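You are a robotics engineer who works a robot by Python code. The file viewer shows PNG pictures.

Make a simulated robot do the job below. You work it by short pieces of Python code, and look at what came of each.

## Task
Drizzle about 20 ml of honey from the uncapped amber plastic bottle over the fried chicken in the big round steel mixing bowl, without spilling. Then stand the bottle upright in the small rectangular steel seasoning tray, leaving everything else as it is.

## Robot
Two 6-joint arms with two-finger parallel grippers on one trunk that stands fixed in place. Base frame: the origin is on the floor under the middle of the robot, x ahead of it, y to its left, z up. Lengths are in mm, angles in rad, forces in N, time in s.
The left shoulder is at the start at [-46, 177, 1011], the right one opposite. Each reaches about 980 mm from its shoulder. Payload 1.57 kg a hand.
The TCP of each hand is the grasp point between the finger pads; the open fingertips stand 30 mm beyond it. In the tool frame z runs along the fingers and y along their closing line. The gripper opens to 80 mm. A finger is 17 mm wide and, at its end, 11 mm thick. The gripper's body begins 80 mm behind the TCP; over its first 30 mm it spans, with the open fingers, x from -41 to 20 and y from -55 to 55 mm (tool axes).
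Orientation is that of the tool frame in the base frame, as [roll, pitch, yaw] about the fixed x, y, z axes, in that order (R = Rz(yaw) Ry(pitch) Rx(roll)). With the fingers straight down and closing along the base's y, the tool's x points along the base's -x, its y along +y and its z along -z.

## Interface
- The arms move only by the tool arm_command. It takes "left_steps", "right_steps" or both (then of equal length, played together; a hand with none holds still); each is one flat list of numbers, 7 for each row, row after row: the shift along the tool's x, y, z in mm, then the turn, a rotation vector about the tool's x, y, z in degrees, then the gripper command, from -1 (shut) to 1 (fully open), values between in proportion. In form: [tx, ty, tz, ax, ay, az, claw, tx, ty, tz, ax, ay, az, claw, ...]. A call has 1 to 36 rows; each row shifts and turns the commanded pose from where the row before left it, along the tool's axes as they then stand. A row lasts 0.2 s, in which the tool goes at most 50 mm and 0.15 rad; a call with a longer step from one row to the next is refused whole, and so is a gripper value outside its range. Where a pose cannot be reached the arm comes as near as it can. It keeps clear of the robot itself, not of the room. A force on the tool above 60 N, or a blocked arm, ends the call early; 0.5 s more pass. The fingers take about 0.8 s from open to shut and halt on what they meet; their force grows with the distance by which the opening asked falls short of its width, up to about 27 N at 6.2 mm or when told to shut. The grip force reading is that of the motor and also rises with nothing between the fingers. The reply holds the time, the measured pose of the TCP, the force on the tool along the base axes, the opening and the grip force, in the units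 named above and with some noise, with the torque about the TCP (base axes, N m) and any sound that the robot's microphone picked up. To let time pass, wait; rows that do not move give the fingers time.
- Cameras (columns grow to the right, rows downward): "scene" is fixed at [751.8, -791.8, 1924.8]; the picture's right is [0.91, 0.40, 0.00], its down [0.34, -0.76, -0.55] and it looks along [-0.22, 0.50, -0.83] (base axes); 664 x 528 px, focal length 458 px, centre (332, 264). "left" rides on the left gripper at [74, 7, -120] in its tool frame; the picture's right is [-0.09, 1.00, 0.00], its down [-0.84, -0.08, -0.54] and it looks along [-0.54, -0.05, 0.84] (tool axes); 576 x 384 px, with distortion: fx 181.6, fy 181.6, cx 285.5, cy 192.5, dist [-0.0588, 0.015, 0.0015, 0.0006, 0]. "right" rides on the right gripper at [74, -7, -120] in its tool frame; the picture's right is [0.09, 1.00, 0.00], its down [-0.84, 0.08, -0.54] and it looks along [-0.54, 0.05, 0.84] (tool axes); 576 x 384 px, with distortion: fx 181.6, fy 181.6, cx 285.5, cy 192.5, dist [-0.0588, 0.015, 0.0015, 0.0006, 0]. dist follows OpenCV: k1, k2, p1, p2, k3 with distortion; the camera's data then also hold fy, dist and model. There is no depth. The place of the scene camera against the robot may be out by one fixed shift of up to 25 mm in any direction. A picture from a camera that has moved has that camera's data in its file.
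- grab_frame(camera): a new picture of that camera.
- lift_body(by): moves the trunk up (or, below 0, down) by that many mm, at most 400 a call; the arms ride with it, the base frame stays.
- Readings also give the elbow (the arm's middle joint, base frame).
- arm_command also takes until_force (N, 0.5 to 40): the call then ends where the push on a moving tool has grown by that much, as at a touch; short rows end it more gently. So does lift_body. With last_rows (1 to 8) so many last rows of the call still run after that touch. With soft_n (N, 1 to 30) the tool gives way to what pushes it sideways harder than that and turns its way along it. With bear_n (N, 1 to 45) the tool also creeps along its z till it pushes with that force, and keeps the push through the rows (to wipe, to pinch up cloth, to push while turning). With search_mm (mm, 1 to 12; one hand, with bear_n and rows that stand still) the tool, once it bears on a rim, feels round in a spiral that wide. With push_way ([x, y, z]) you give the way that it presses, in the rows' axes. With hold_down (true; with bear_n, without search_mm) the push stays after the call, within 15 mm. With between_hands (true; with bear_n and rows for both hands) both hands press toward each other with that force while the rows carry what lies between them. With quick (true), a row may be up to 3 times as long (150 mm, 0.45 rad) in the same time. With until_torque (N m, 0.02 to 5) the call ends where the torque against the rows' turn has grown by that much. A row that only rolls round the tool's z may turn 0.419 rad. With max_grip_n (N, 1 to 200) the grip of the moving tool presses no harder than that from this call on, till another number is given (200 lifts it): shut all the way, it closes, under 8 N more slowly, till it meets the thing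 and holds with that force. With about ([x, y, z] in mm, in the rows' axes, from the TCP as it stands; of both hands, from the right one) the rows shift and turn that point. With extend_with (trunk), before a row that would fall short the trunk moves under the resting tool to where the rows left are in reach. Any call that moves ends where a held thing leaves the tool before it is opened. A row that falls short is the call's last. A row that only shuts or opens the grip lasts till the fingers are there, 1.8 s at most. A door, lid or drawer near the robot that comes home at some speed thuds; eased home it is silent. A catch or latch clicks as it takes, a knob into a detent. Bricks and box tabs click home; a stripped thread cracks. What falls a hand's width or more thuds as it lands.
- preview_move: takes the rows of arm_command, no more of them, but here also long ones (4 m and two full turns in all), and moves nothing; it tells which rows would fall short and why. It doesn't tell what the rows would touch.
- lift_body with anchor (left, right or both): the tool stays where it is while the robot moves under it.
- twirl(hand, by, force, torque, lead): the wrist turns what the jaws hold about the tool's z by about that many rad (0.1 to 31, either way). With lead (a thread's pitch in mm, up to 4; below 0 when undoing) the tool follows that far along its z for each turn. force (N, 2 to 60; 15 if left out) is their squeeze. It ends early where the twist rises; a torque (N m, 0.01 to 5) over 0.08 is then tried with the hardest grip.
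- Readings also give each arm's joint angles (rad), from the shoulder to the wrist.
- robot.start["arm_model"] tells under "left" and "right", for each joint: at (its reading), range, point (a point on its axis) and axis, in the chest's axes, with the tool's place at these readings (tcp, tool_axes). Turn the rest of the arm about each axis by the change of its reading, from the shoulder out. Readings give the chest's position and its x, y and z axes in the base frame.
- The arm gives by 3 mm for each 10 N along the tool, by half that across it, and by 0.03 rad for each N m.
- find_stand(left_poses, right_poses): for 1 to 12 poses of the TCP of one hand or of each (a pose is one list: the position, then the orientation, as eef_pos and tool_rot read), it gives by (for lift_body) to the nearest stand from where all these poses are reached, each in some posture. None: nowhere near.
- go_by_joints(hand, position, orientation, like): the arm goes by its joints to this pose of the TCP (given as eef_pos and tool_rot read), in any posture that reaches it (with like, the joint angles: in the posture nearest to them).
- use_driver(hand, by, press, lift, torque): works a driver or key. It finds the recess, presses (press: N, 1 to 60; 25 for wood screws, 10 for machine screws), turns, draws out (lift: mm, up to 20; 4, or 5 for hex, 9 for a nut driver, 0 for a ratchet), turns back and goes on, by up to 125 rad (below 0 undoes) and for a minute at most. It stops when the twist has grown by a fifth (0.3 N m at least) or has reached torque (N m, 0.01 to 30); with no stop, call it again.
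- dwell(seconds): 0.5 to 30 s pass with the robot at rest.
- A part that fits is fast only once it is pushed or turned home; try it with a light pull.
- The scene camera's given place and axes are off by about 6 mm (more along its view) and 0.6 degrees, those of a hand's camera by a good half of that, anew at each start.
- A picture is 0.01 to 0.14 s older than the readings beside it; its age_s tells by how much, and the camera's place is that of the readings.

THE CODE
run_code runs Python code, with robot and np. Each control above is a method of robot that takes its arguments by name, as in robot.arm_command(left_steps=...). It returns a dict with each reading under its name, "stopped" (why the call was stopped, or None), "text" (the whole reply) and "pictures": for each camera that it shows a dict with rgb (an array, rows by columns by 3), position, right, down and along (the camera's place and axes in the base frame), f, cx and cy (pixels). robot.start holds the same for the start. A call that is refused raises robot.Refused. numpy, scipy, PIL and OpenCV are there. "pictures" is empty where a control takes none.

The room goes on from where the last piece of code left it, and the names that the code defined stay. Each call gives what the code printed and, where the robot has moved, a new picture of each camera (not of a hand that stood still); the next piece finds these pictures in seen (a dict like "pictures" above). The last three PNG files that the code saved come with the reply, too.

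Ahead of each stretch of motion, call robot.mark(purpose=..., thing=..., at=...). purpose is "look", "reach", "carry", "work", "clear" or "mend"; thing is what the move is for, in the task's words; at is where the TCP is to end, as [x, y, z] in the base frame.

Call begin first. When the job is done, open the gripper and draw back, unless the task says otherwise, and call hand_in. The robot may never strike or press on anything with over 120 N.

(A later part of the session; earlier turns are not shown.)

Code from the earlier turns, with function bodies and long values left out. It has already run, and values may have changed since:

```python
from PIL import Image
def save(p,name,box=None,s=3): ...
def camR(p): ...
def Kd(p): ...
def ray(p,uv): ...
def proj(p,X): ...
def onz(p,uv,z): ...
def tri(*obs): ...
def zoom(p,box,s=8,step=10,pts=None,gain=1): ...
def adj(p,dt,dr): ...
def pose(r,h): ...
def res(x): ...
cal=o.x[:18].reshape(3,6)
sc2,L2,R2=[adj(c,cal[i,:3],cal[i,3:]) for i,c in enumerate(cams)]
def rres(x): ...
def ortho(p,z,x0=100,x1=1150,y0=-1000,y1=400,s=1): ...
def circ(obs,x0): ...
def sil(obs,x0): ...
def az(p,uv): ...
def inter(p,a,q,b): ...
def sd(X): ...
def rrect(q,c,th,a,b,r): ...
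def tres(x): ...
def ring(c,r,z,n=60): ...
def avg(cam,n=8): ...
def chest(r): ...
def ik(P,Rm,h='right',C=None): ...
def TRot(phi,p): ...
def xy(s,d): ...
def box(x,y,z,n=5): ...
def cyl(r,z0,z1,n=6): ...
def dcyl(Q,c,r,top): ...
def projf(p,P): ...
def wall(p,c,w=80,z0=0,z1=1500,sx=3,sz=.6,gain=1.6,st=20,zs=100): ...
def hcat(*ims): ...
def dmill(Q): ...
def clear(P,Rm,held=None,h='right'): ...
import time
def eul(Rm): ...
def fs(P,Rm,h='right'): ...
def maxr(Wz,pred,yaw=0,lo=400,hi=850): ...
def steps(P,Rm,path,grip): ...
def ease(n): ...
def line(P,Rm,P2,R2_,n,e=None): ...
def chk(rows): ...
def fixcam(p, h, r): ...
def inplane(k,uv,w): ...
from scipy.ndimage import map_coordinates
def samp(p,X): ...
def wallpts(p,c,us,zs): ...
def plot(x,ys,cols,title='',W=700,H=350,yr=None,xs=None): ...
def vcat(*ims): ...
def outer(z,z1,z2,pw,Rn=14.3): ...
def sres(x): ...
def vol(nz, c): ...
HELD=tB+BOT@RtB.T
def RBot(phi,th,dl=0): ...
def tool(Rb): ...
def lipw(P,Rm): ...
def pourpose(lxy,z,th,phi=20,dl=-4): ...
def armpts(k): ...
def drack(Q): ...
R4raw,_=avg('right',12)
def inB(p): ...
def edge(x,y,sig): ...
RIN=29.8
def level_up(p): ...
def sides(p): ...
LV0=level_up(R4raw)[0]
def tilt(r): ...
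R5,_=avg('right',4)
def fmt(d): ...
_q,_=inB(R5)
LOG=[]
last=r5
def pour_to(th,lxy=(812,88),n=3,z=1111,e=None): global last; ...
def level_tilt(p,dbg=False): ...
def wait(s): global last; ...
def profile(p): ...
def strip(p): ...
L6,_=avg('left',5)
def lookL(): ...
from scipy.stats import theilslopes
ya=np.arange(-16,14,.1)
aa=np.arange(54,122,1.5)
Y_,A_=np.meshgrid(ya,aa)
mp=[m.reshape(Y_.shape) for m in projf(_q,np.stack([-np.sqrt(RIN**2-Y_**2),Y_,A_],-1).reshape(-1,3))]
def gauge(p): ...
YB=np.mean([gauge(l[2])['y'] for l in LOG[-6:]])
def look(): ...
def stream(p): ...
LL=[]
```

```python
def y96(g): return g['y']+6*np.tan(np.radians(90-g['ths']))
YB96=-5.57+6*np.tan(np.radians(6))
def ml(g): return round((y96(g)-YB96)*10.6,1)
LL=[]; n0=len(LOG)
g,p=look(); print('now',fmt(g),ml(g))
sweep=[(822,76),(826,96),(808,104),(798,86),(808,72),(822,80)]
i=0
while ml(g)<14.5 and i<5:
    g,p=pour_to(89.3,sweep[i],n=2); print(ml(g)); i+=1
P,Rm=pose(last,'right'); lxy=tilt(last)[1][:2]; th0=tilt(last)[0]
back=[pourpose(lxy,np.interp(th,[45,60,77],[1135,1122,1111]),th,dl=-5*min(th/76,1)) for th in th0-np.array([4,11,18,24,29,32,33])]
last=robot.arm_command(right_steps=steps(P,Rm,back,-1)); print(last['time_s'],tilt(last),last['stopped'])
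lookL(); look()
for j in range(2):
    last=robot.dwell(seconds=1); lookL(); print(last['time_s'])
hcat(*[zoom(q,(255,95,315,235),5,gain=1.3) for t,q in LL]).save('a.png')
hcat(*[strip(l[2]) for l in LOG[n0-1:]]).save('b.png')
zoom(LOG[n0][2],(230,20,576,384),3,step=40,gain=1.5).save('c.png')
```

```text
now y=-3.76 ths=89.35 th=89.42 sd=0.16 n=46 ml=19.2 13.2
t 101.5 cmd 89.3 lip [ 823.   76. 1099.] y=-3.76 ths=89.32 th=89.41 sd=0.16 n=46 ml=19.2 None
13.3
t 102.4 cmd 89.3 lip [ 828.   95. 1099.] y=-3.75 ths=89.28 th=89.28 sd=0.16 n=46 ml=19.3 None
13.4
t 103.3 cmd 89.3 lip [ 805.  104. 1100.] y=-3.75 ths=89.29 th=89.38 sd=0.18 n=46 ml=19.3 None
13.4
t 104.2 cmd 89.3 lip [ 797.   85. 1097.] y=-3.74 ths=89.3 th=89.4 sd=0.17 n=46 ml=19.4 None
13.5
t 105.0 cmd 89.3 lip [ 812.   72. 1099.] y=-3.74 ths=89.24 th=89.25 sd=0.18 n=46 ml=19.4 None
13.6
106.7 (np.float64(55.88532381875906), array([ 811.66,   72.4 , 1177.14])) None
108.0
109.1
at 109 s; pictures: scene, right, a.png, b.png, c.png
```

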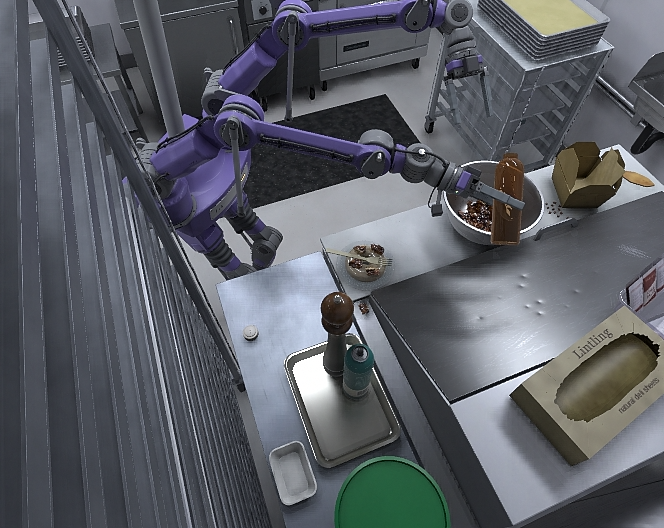

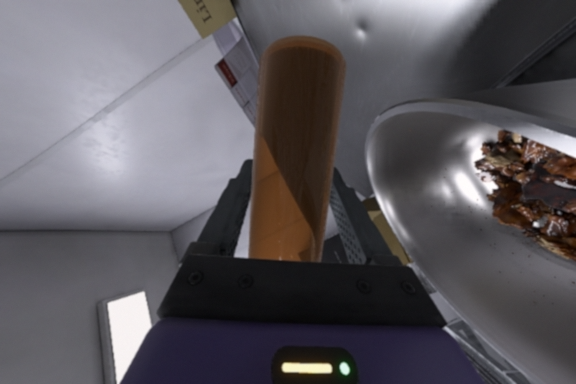

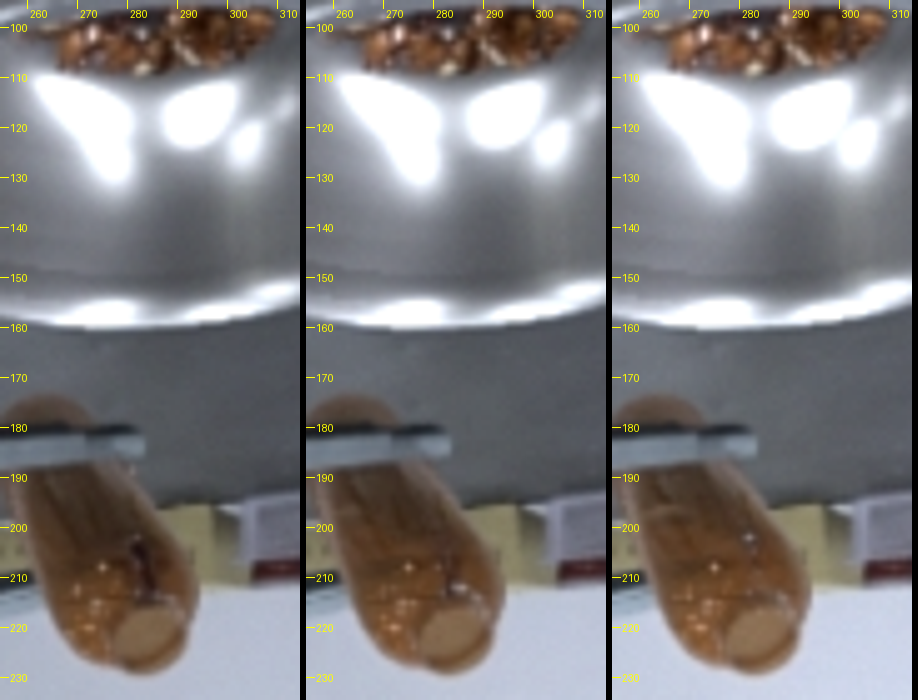

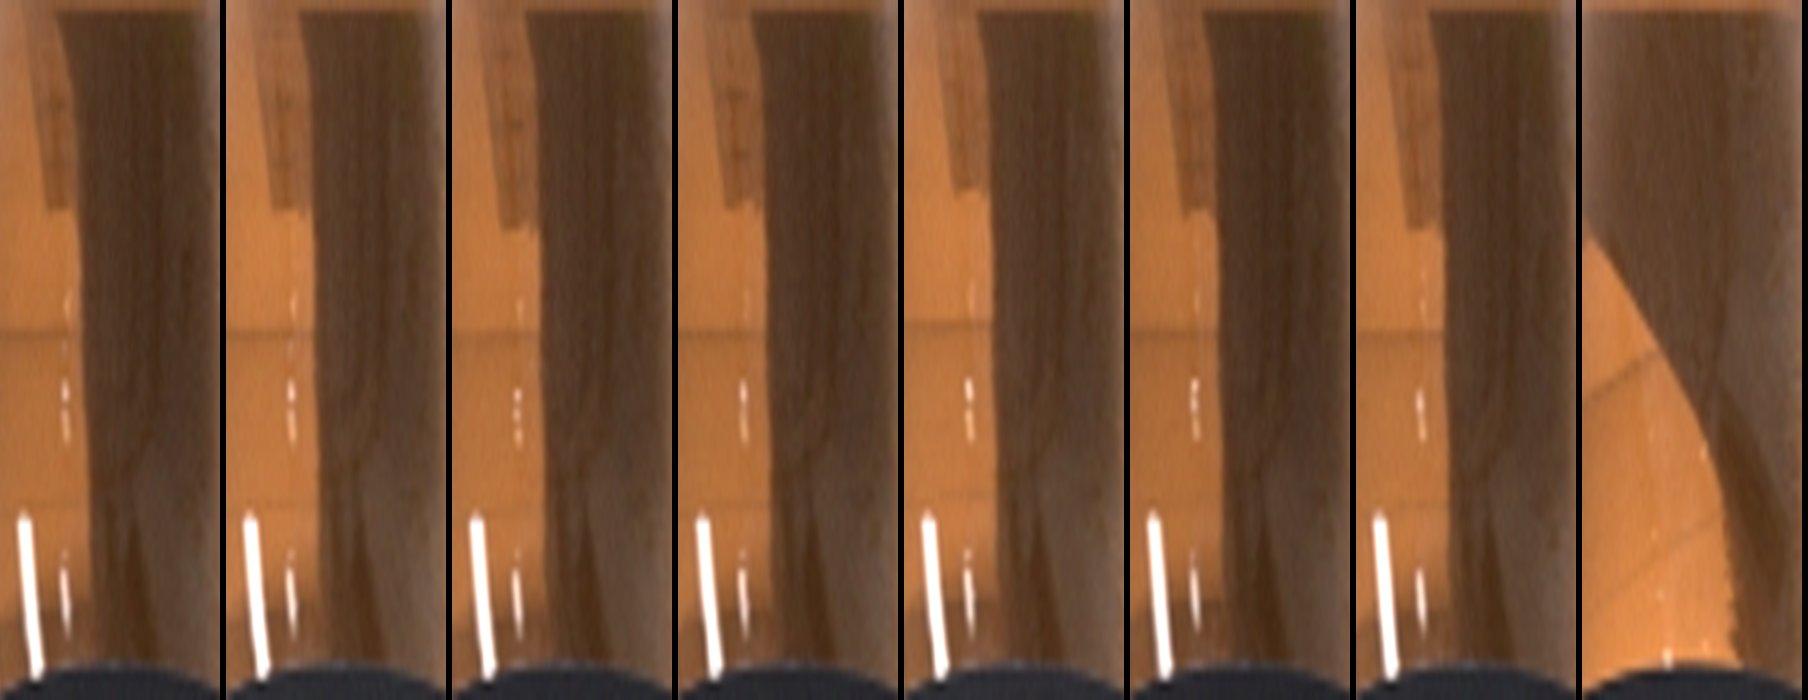

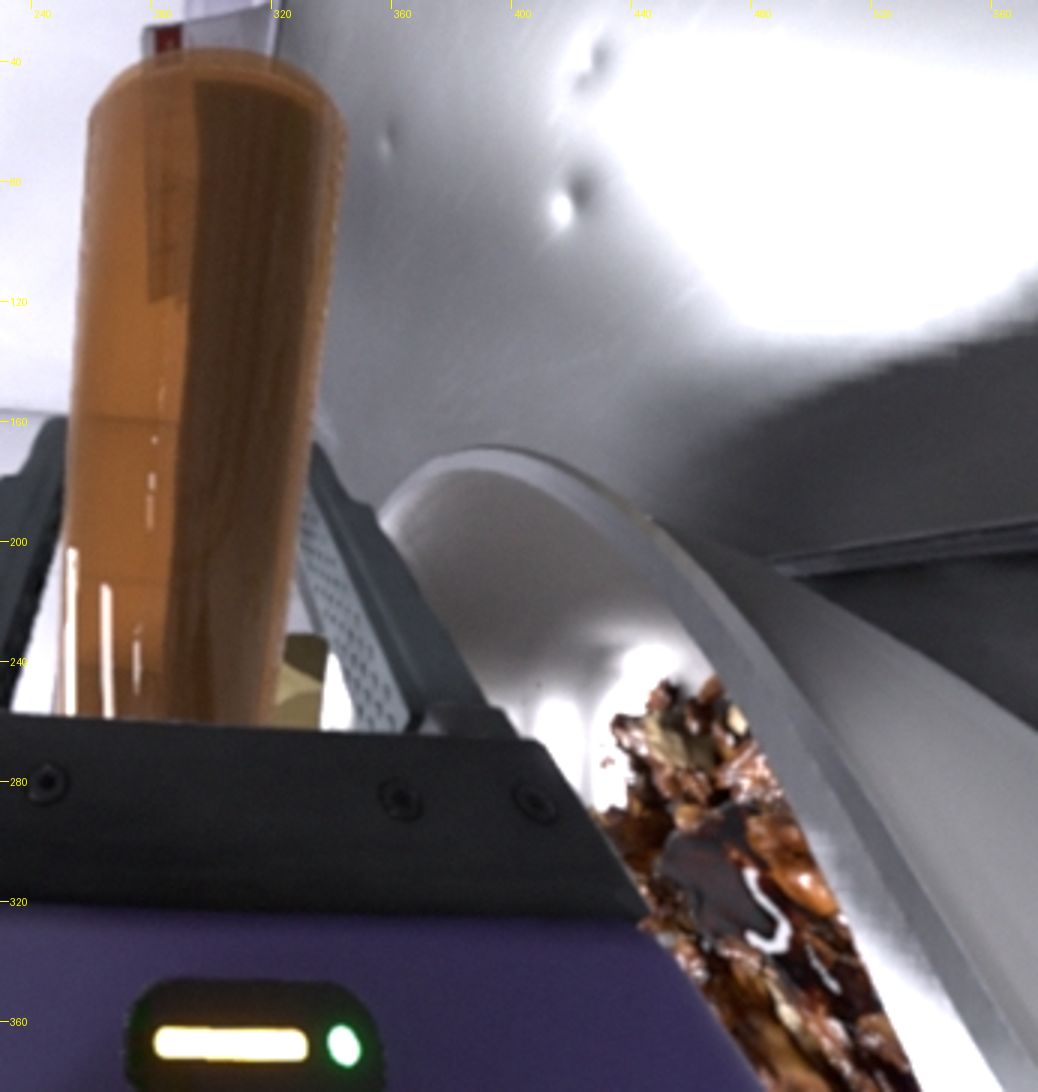

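```python
w1=robot.dwell(seconds=30); last=w1; print(w1['time_s'],w1['right_mean force'],'ml by weight',(4.0+w1['right_mean force'][2])/9.81/1.42*1000)
R6,_=avg('right',6); L7,_=avg('left',4); s7,_=avg('scene',3)
def level_mid(p,lo=45,hi=135):
    q,n=inB(p); zs=np.arange(lo,hi,.1); pts=[]
    for y in np.arange(-18,18.1,1.5):
        X=np.c_[np.full(len(zs),-np.sqrt(RIN**2-y*y)),np.full(len(zs),y),zs]; s=samp(q,X)
        z,_=edge(zs,np.minimum(s[:,0],110)-s[:,2],8); pts.append((y,z))
    pts=np.array(pts); k=theilslopes(pts[:,1],pts[:,0])[0]; e=pts[:,1]-k*pts[:,0]
    return np.median(e),np.degrees(np.arctan(k)),np.round(e-np.median(e),1),np.degrees(np.arccos(n[2])),n
print(level_mid(R6)); print(level_mid(R4raw))
zoom(R6,(230,20,576,300),4,step=20,gain=1.5).save('a.png')
hcat(zoom(L7,(245,160,315,240),9,gain=1.4),zoom(s7,(440,140,550,255),7,gain=1.3)).save('b.png')
```

```text
140.9 [0.0, 0.02, -3.79] ml by weight 15.075160442778996
(np.float64(94.67301379155869), np.float64(55.82690930364488), array([-0.4, -0.4, -0.3, -0.4, -0.3,  0. ,  0.2,  0.1, -0.2,  0.2,  0.1,  0.3,  0.1,  0.1, -0. ,  0.2, -0.1,  0. ,  0. ,  0.3,  0. , -0.4, -0.5,
       -0.5, -1.1]), np.float64(55.989462201872726), array([ 0.05, -0.83,  0.56]))
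code44:10: RuntimeWarning: invalid value encountered in arccos
  return np.median(e),np.degrees(np.arctan(k)),np.round(e-np.median(e),1),np.degrees(np.arccos(n[2])),n
(np.float64(96.71324217593552), np.float64(-0.17930275141182692), array([ 0.1,  0.1,  0. ,  0.1, -0.1, -0.1, -0.1, -0.1, -0.1, -0.1,  0. ,  0.1,  0.1,  0. , -0. , 33.2, 30.2, -0. ,  0. , -0. , -0.1, -0. , -0. ,
        0.1,  0. ]), np.float64(nan), array([-0.,  0.,  1.]))
at 141 s; pictures: scene, a.png, b.png
```

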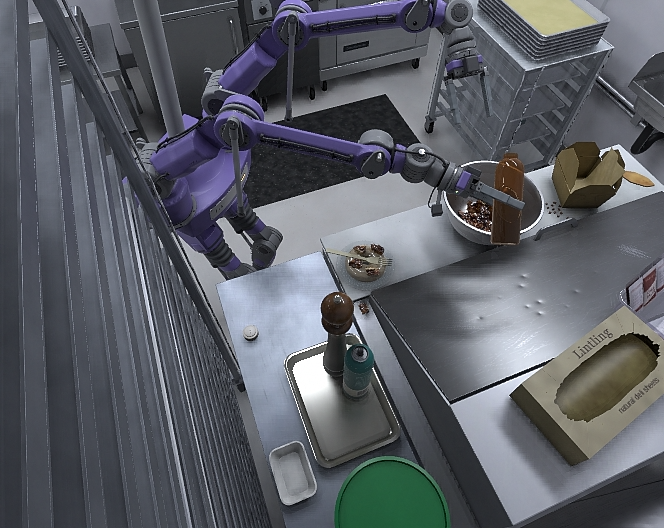

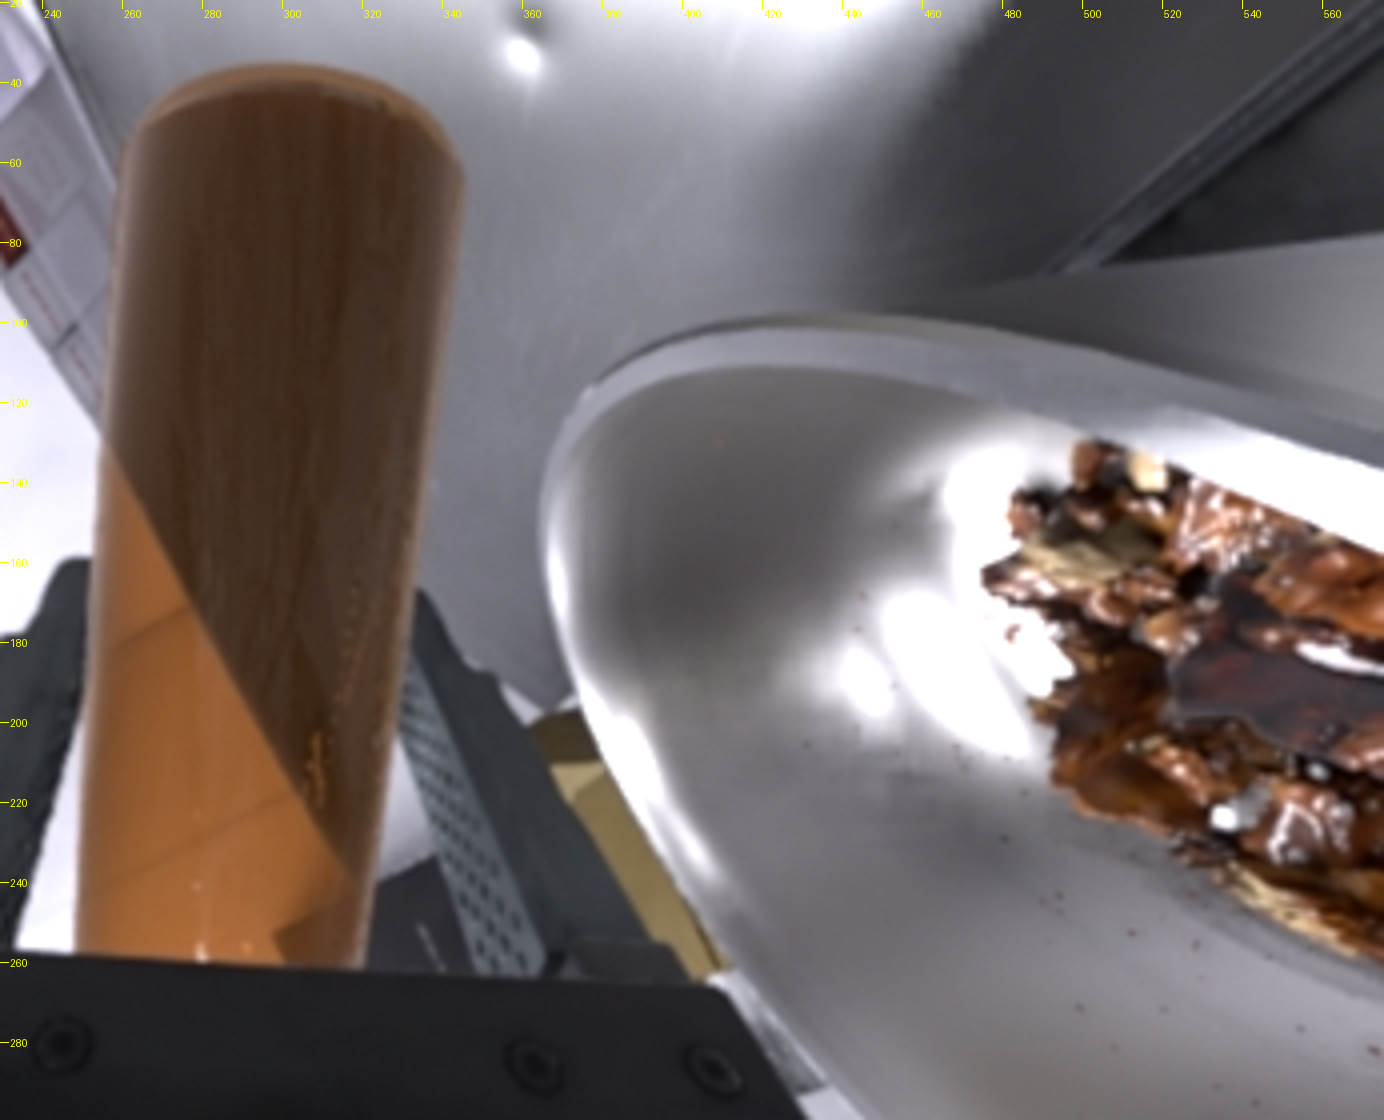

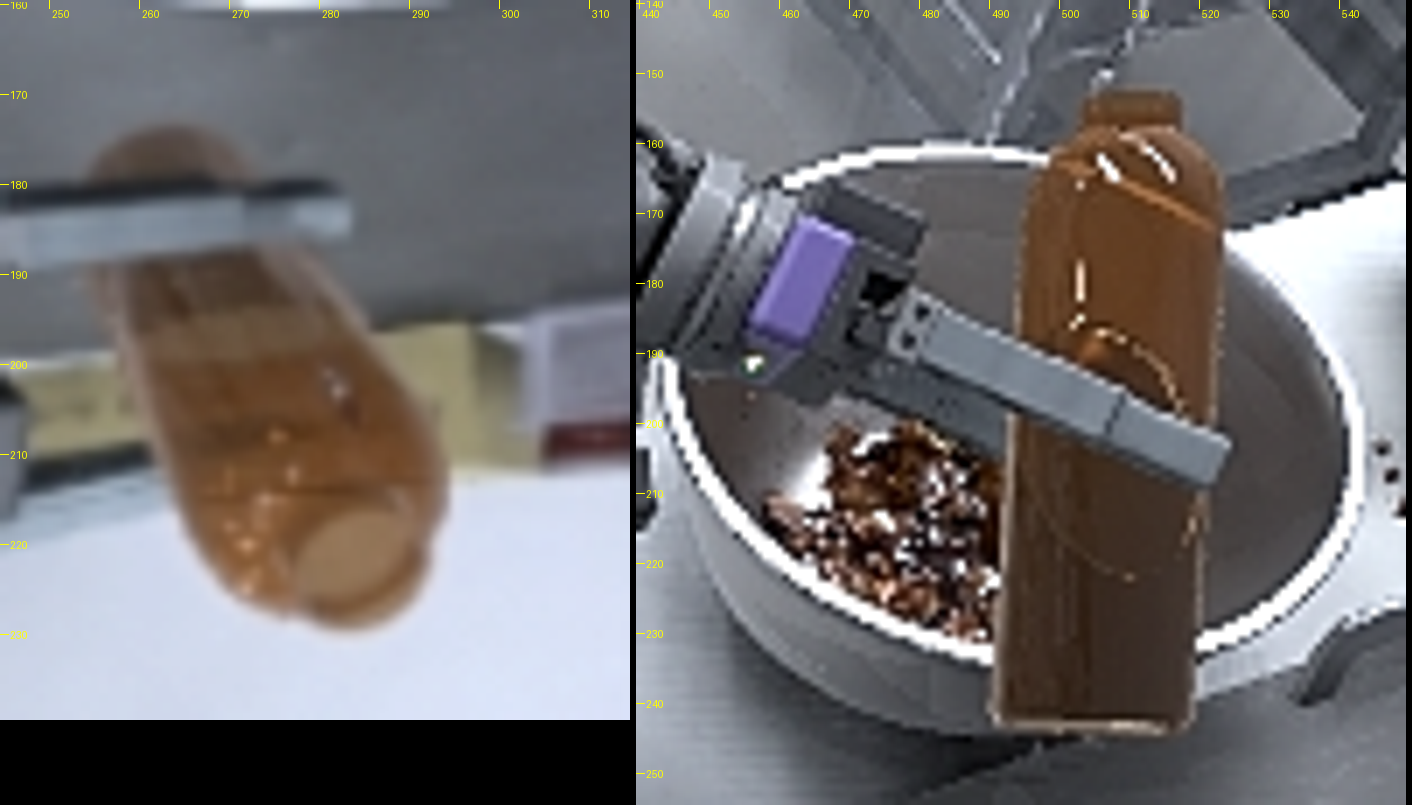

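```python
pa=LOG[n0][2]; pb=LOG[n0+5][2]; pz=LOG[n0-3][2]
hcat(*[ortho(p,935,x0=735,x1=895,y0=10,y1=170,s=3) for p in(pz,pa,pb)]).save('a.png')
s7=adj(s7,cal[0,:3],cal[0,3:])
hcat(*[ortho(p,935,x0=735,x1=895,y0=10,y1=170,s=3) for p in(sc2,s7,R6)]).save('b.png')
hcat(*[zoom(LOG[i][2],(410,250,530,384),4,step=20,gain=2) for i in(n0-1,n0,n0+2)]).save('c.png')
```

```text
at 141 s; pictures: a.png, b.png, c.png
```

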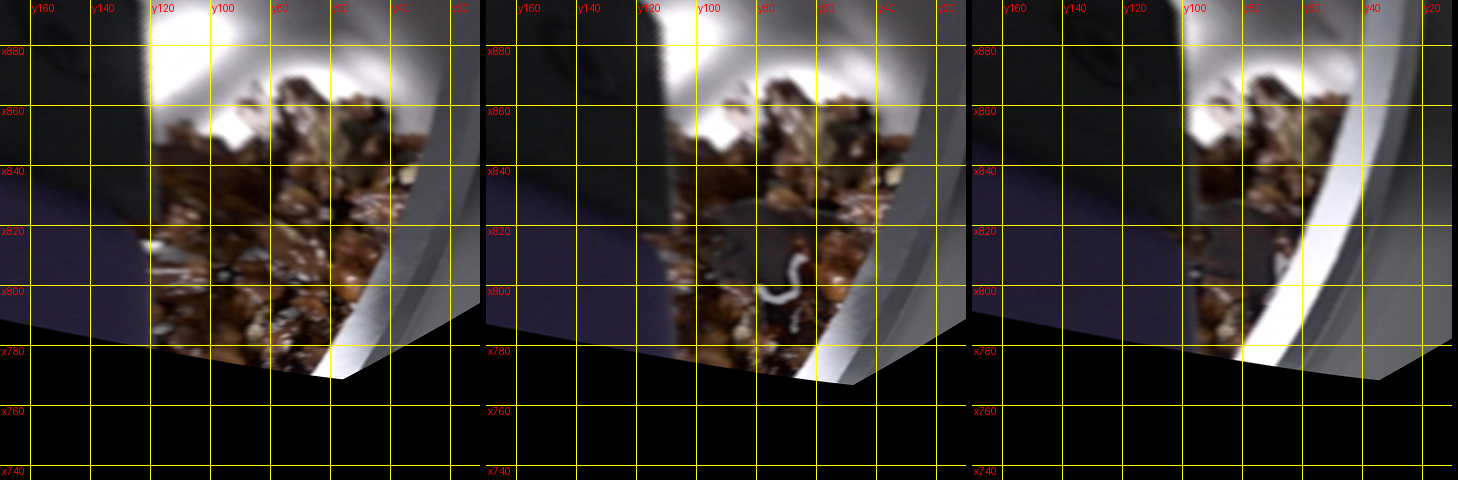

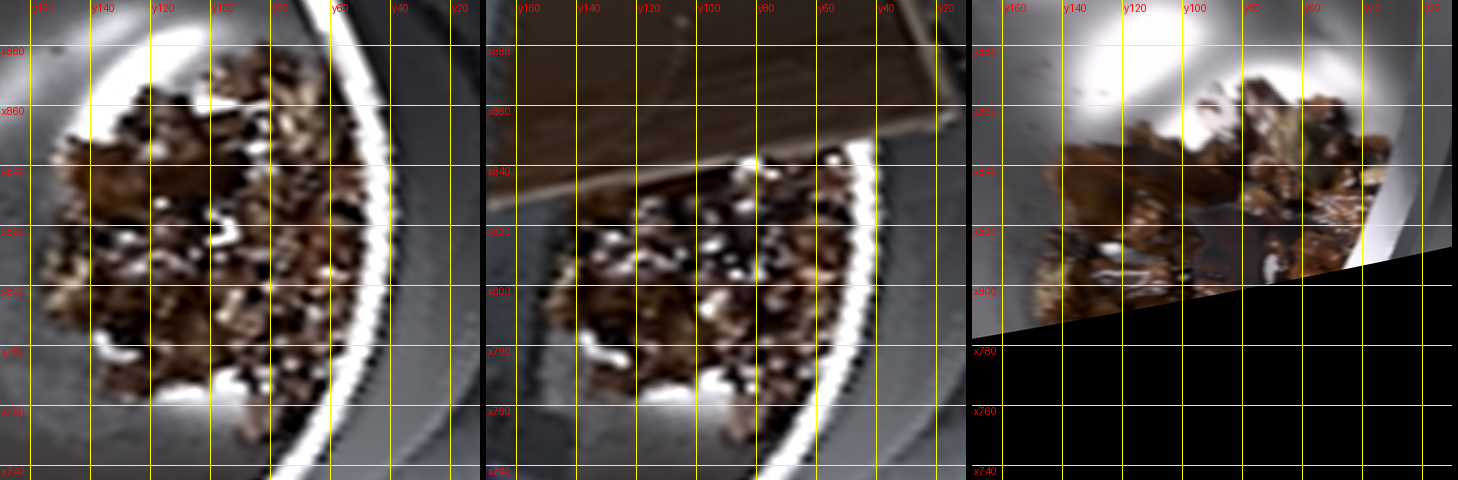

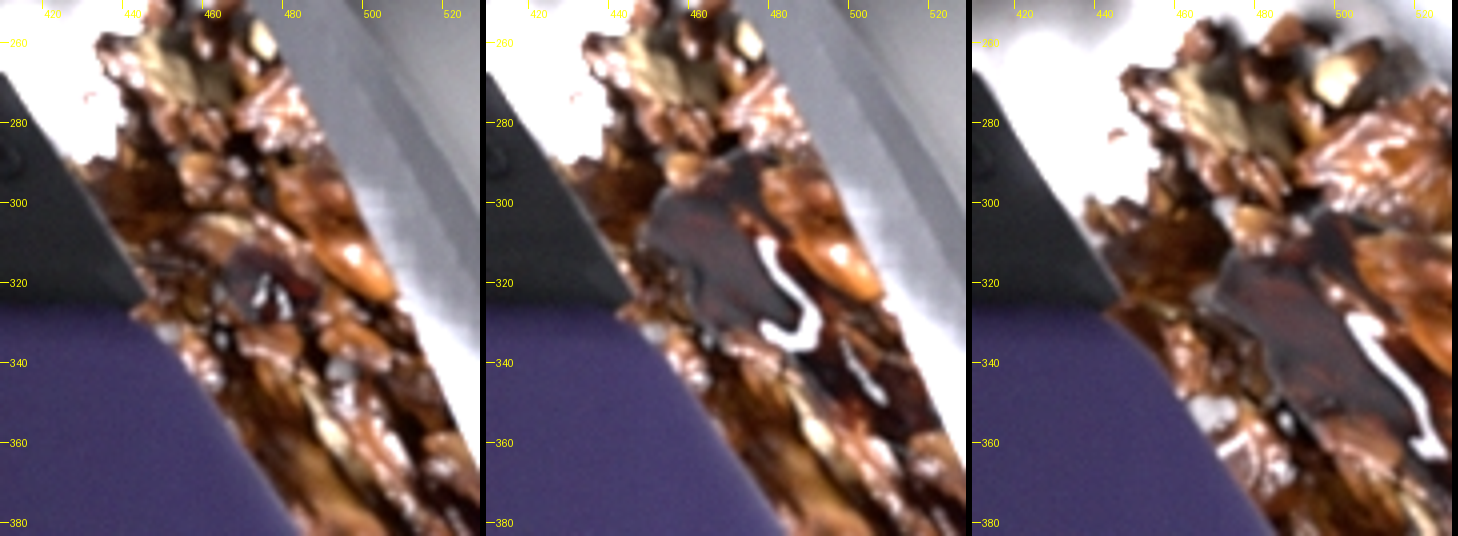

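```python
P,Rm=pose(last,'right'); th0,l0=tilt(last); L2xy=np.array([812,114.])
path=[]
for t in ease(11):
    th=th0+(83.5-th0)*t; path.append(pourpose(l0[:2]+(L2xy-l0[:2])*t,np.interp(th,[45,60,77],[1135,1122,1111]),th,dl=-5*min(th/76,1)))
print([clear(a,b,HELD)['bowl'] for a,b in path], np.linalg.norm(path[-1][0]-np.array([705,208,1140])))
rs=steps(P,Rm,path,-1); print(chk(rs),robot.preview_move(right_steps=rs)['text'])
robot.mark(purpose='work',thing='honey over the fried chicken in the big round steel mixing bowl',at=path[-1][0].tolist())
last=robot.arm_command(right_steps=rs); print(last['time_s'],tilt(last),last['stopped']); LL=[]; n1=len(LOG)
g,p=look(); print(fmt(g),ml(g))
for i in range(6):
    g,p=wait(.6); print('   ml',ml(g),stream(lookL()))
hcat(*[zoom(q,(270,95,320,205),4,gain=1.3) for t,q in LL]).save('a.png')
hcat(strip(LOG[4][2]),*[strip(l[2]) for l in LOG[n1::2]]).save('b.png')
```

```text
[41, 41, 39, 35, 32, 29, 25, 22, 20, 19, 19] 246.39073775127852
(11, np.float64(4.9), np.float64(0.065)) every row is in reach
143.4 (np.float64(83.315102622331), array([ 809.91,  114.6 , 1110.21])) None
y=-4.61 ths=81.28 th=83.37 sd=0.15 n=43 ml=10.2 13.2
t 144.1 F -3.82 y=-4.74 ths=82.8 th=83.36 sd=0.15 n=46 ml=8.8
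   ml 10.1 2.5
t 144.9 F -3.89 y=-4.49 ths=83.11 th=83.38 sd=0.12 n=46 ml=11.4
   ml 12.4 2.6
t 145.7 F -3.8 y=-4.4 ths=83.41 th=83.38 sd=0.15 n=46 ml=12.4
   ml 13.1 2.4
t 146.4 F -3.96 y=-4.38 ths=83.53 th=83.38 sd=0.15 n=46 ml=12.6
   ml 13.1 2.7
t 147.2 F -4.01 y=-4.38 ths=83.42 th=83.38 sd=0.14 n=46 ml=12.6
   ml 13.3 2.5
t 148.0 F -3.53 y=-4.3 ths=83.48 th=83.38 sd=0.13 n=46 ml=13.5
   ml 14.0 2.4
at 148 s; pictures: scene, right, a.png, b.png
```

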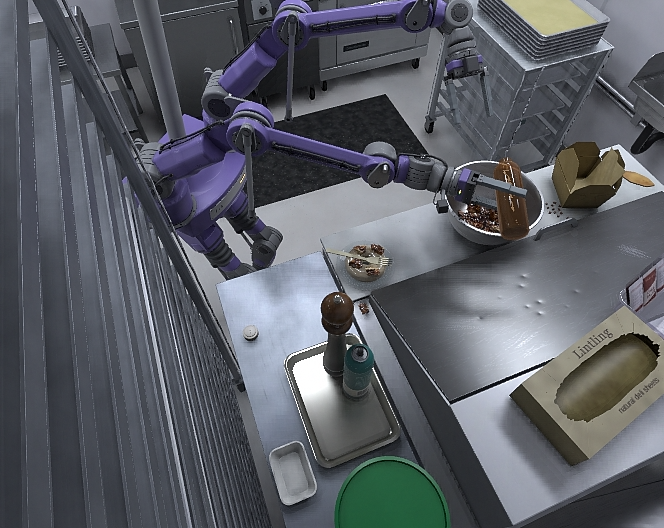

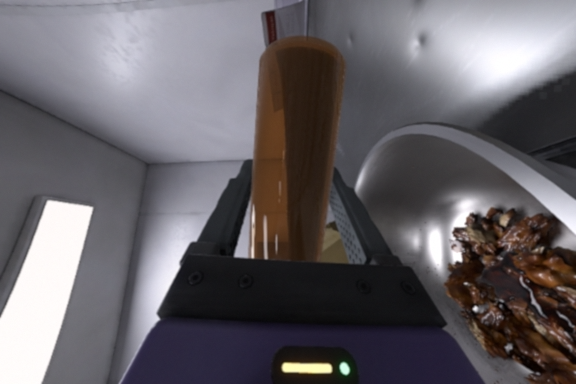

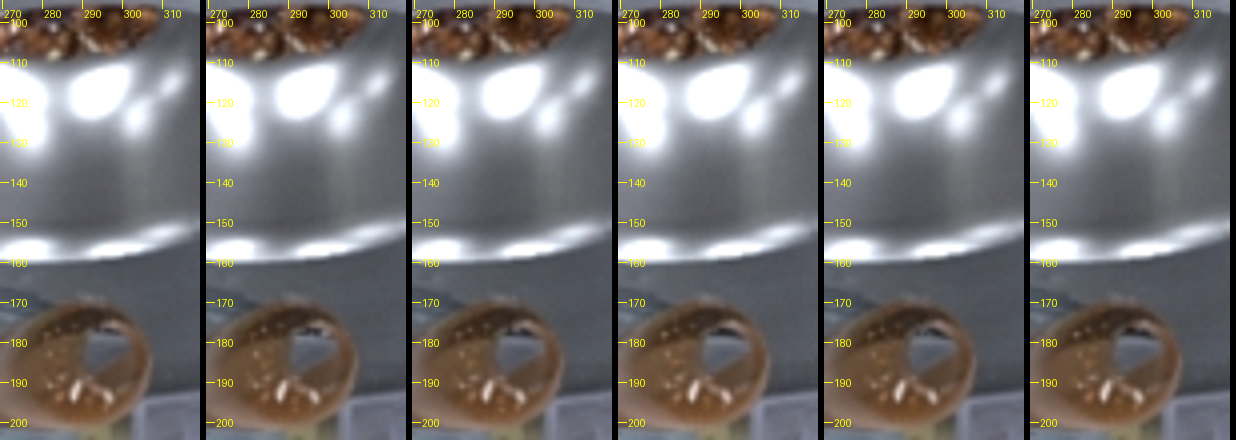

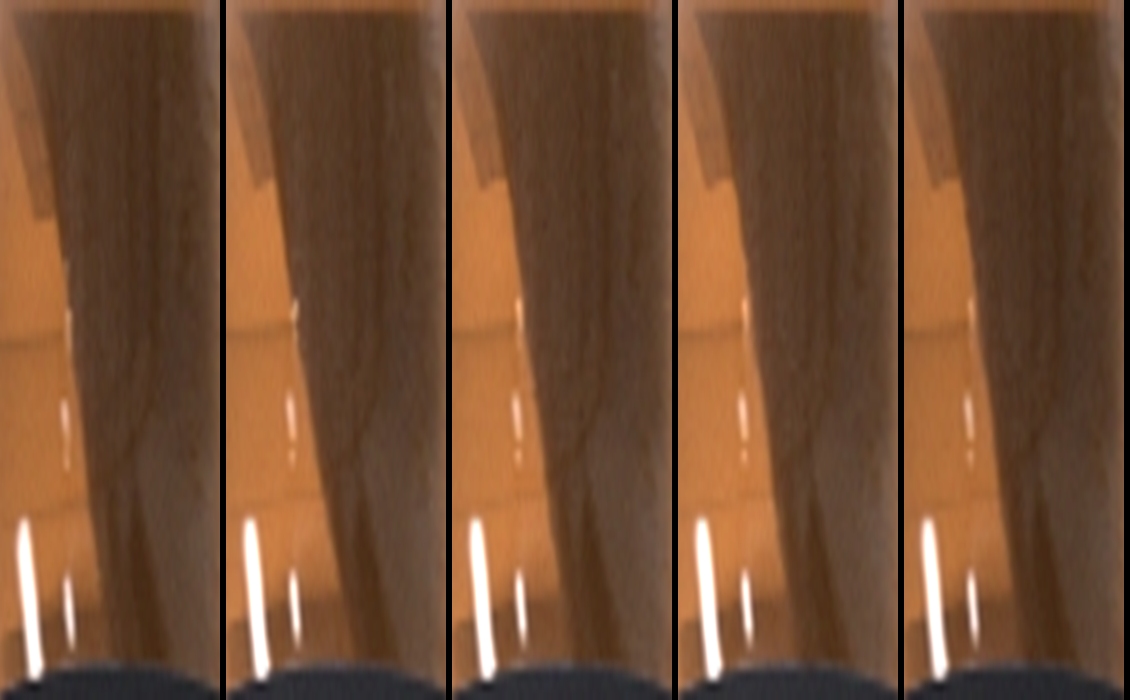

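```python
LL=[]; n2=len(LOG); rec=[]
g,p=look(); print('start',fmt(g),ml(g)); base=ml(g)
def stream(p):
    im=p['rgb'][132:150,270:320].astype(float); ch=im[...,0]-im[...,2]; ch-=np.median(ch,axis=1,keepdims=True); return np.round(np.mean(ch.max(1)),1)
thc=89.5; TGT=max(18.0,min(base+4.0,19))
g,p=pour_to(thc,L2xy,n=3); done=False
for nud in range(4):
    for i in range(14):
        g,p=look(); m=ml(g); rec.append((nud,i,m,g['ths']))
        if m>=TGT: done=True; break
        if i%2==0: rec[-1]+=(stream(lookL()),)
        time.sleep(.03)
    if done: break
    if nud<3:
        rise=m-rec[-5][2]
        if rise<0.8: thc+=.7; g,p=pour_to(thc,L2xy,n=1)
P,Rm=pose(last,'right'); lxy=tilt(last)[1][:2]; th0=tilt(last)[0]
back=[pourpose(lxy,np.interp(th,[45,60,77],[1135,1122,1111]),th,dl=-5*min(th/76,1)) for th in th0-np.array([6,14,21,27,31,33.4])]
last=robot.arm_command(right_steps=steps(P,Rm,back,-1)); print(last['time_s'],tilt(last),last['stopped'],TGT)
for x in rec: print(*x)
lookL()
hcat(*[zoom(q,(275,95,315,235),3,gain=1.3) for t,q in LL[-11:]]).save('a.png')
```

```text
start y=-4.35 ths=83.48 th=83.38 sd=0.13 n=45 ml=12.9 13.5
t 151.4 cmd 89.5 lip [ 813.  113. 1098.] y=-4.71 ths=85.46 th=89.6 sd=0.15 n=46 ml=9.1 None
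154.5 (np.float64(56.558085907291094), array([ 812.48,  113.54, 1172.76])) None 18.0
0 0 6.6 85.58 2.1
0 1 8.6 86.28
0 2 10.1 86.57 2.2
0 3 9.7 87.1
0 4 8.5 87.38 2.2
0 5 9.2 87.72
0 6 10.3 87.99 2.4
0 7 10.8 88.09
0 8 10.9 88.2 2.5
0 9 16.2 88.66
0 10 18.0 88.6
at 155 s; pictures: scene, right, a.png
```

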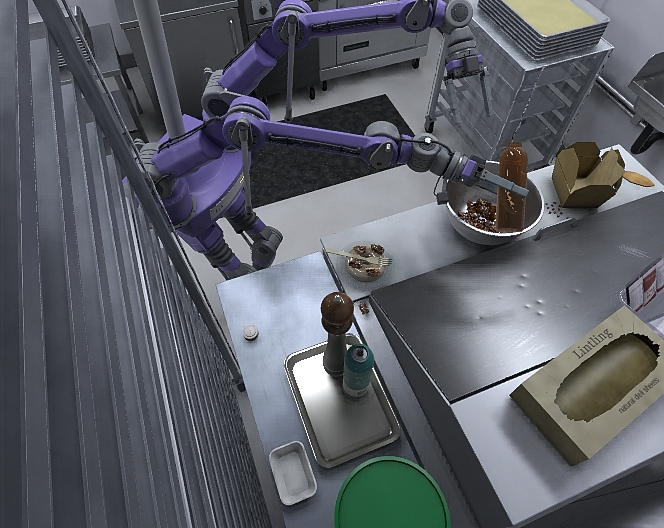

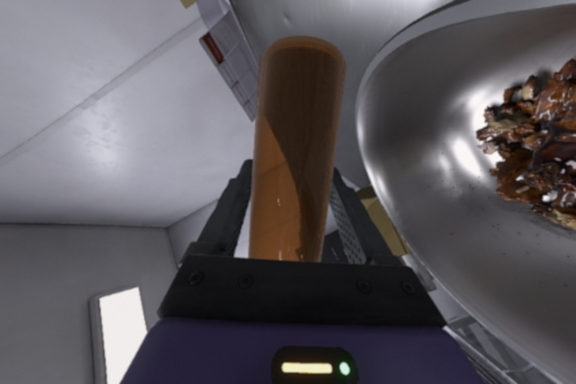

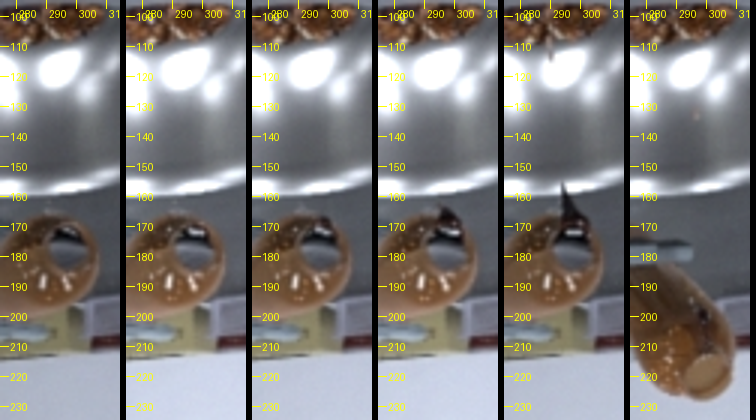

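```python
w2=robot.dwell(seconds=30); last=w2; print(w2['time_s'],w2['right_mean force'],'ml by weight',(4.0+w2['right_mean force'][2])/9.81/1.42*1000)
R7,_=avg('right',6); L8,_=avg('left',4); s8,_=avg('scene',3)
def centre(p):
    a,sl,e,th,n=level_mid(p); return a-RIN*n[0]/n[2],sl,th,n[0],e
for p in(R6,R7): print(centre(p))
print('more ml',(centre(R6)[0]-centre(R7)[0])*2.75)
zoom(R7,(230,20,576,300),4,step=20,gain=1.5).save('a.png')
hcat(zoom(L8,(255,160,325,240),9,gain=1.4),zoom(s8,(440,135,550,255),7,gain=1.3)).save('b.png')
```

```text
186.9 [-0.01, -0.03, -3.75] ml by weight 17.9466195747369
(np.float64(92.09869158930753), np.float64(55.82690930364488), np.float64(55.989462201872726), np.float64(0.04831997331266388), array([-0.4, -0.4, -0.3, -0.4, -0.3,  0. ,  0.2,  0.1, -0.2,  0.2,  0.1,  0.3,  0.1,  0.1, -0. ,  0.2, -0.1,  0. ,  0. ,  0.3,  0. , -0.4, -0.5,
       -0.5, -1.1]))
(np.float64(89.08925602637687), np.float64(57.08006070966199), np.float64(56.51727836334548), np.float64(0.048786032475150204), array([-0.7, -0. , -0.2, -0.1, -0.5,  0.4, 21.3,  0.3,  0. , -0.2,  0.1, -0.1,  0.2,  0.5,  0.5,  0. ,  0. ,  0.6,  0.6,  0.1, -0.4, -0.7, -1.4,
       -0.2, -0. ]))
more ml 8.27594779805932
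at 187 s; pictures: scene, a.png, b.png
```

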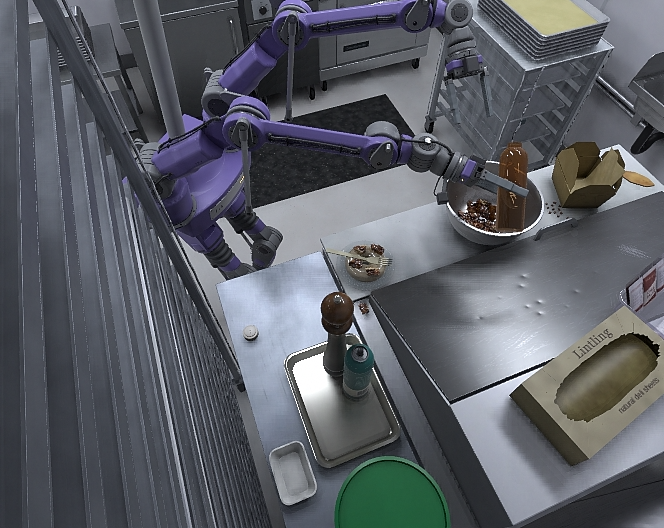

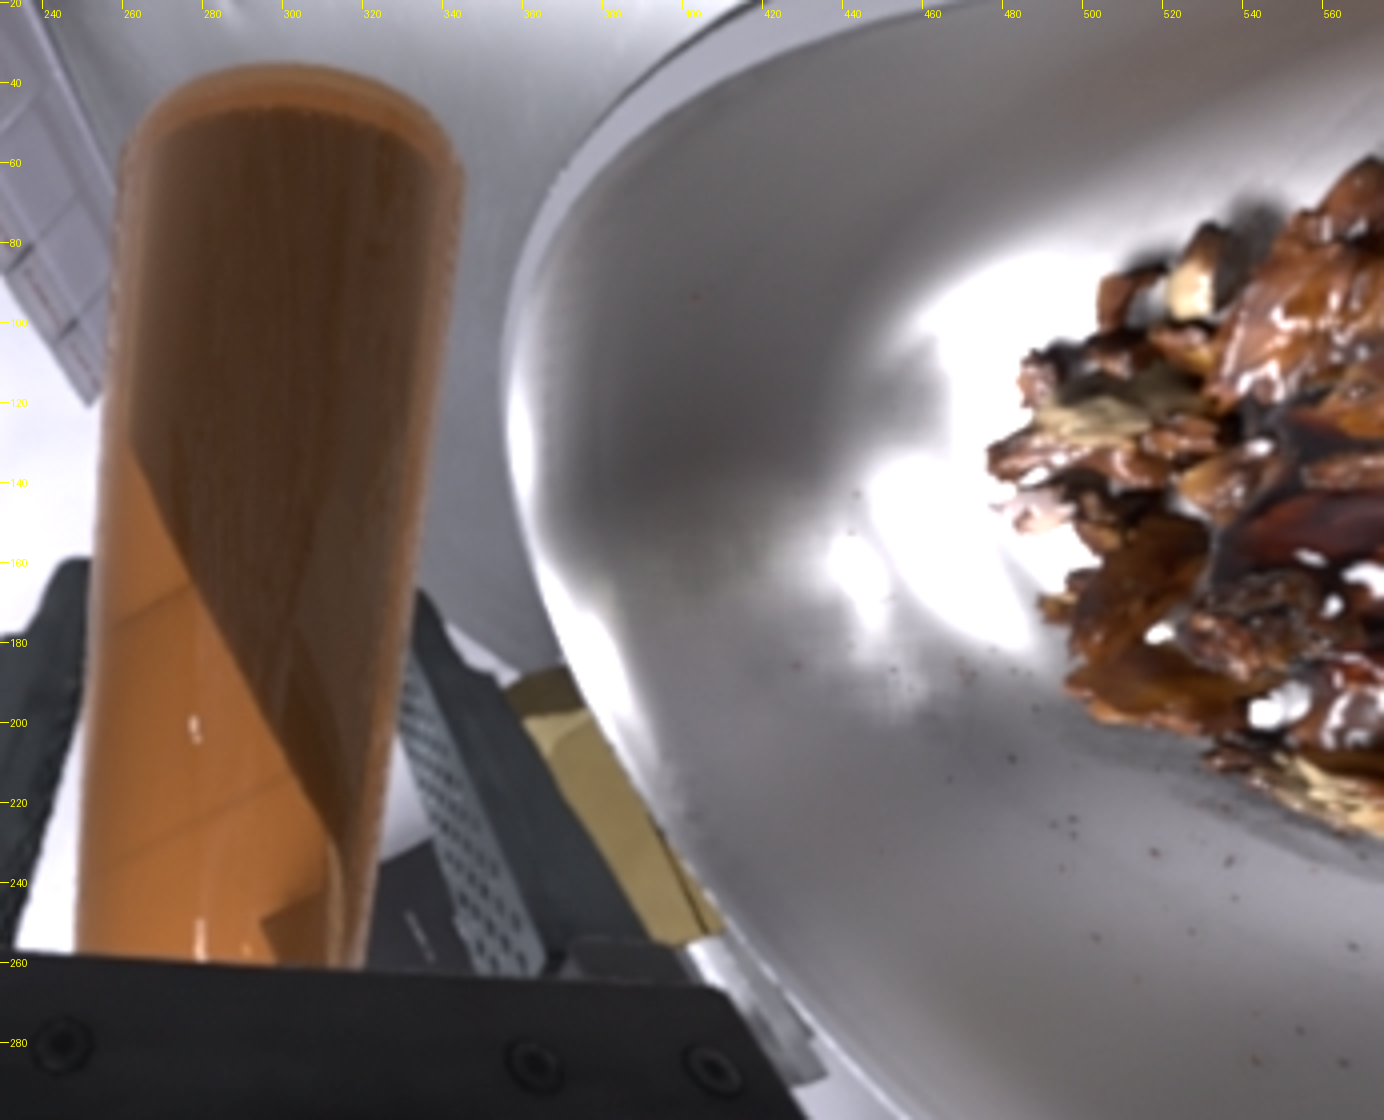

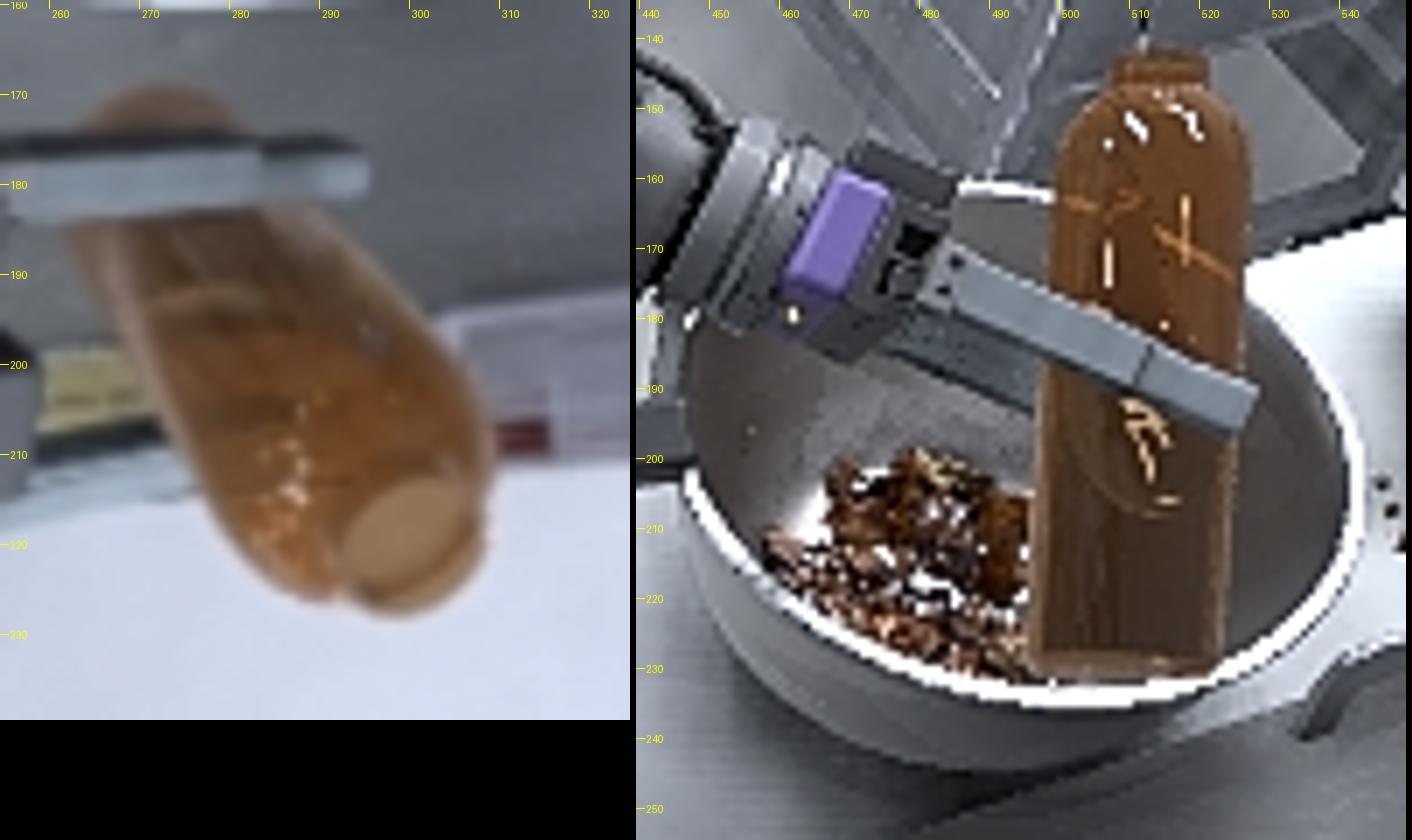

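```python
P,Rm=pose(last,'right'); th0,l0=tilt(last); PU2=np.array([808,22,1144.])
path=[]
for t in ease(12):
    th=th0*(1-t); path.append((np.r_[P[:2]+(PU2[:2]-P[:2])*t,np.interp(th,[0,25,45,60,77],[1144,1145,1135,1122,1111])],tool(RBot(20,th,-5*min(th/76,1)))))
print([clear(a,b,HELD)['bowl'] for a,b in path])
rs=steps(P,Rm,path,-1); pv=robot.preview_move(right_steps=rs)['text']; print(chk(rs),pv)
assert pv=='every row is in reach'
robot.mark(purpose='work',thing='uncapped amber plastic bottle',at=PU2.tolist())
last=robot.arm_command(right_steps=rs); print(last['time_s'],tilt(last),last['stopped'])
UP=[]
for s in(5,10,15):
    last=robot.dwell(seconds=s); p,_=avg('right',3); lv=level_up(p); UP.append((s,last['right_mean force'][2],p)); print(last['time_s'],last['right_mean force'],lv,'ml',(LV0-lv[0])*2.75)
hcat(zoom(R4raw,(235,25,355,270),4,step=20,gain=1.6),zoom(UP[0][2],(235,25,355,270),4,step=20,gain=1.6),zoom(p,(235,25,355,270),4,step=20,gain=1.6)).save('a.png')
L9,_=avg('left',4); zoom(L9,(200,80,370,275),5,step=20,gain=1.3).save('b.png')
```

```text
[20, 19, 18, 18, 17, 18, 18, 18, 19, 21, 22, 22]
(12, np.float64(5.5), np.float64(0.123)) every row is in reach
189.6 (np.float64(0.2413504809870946), array([ 807.3 ,   36.6 , 1256.66])) None
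194.6 [0.01, -0.01, -3.76] (np.float64(89.57375518180629), np.float64(0.05624310677391406), array([0.13, 0.1 ])) ml 19.674355804351997
204.6 [0.01, -0.07, -3.8] (np.float64(89.6391374872191), np.float64(0.05647193972575712), array([0.13, 0.1 ])) ml 19.494554464466766
219.6 [-0.02, -0.03, -3.71] (np.float64(89.61471356151493), np.float64(0.04585349383212894), array([0.13, 0.1 ])) ml 19.561720260153233
at 220 s; pictures: scene, right, a.png, b.png
```

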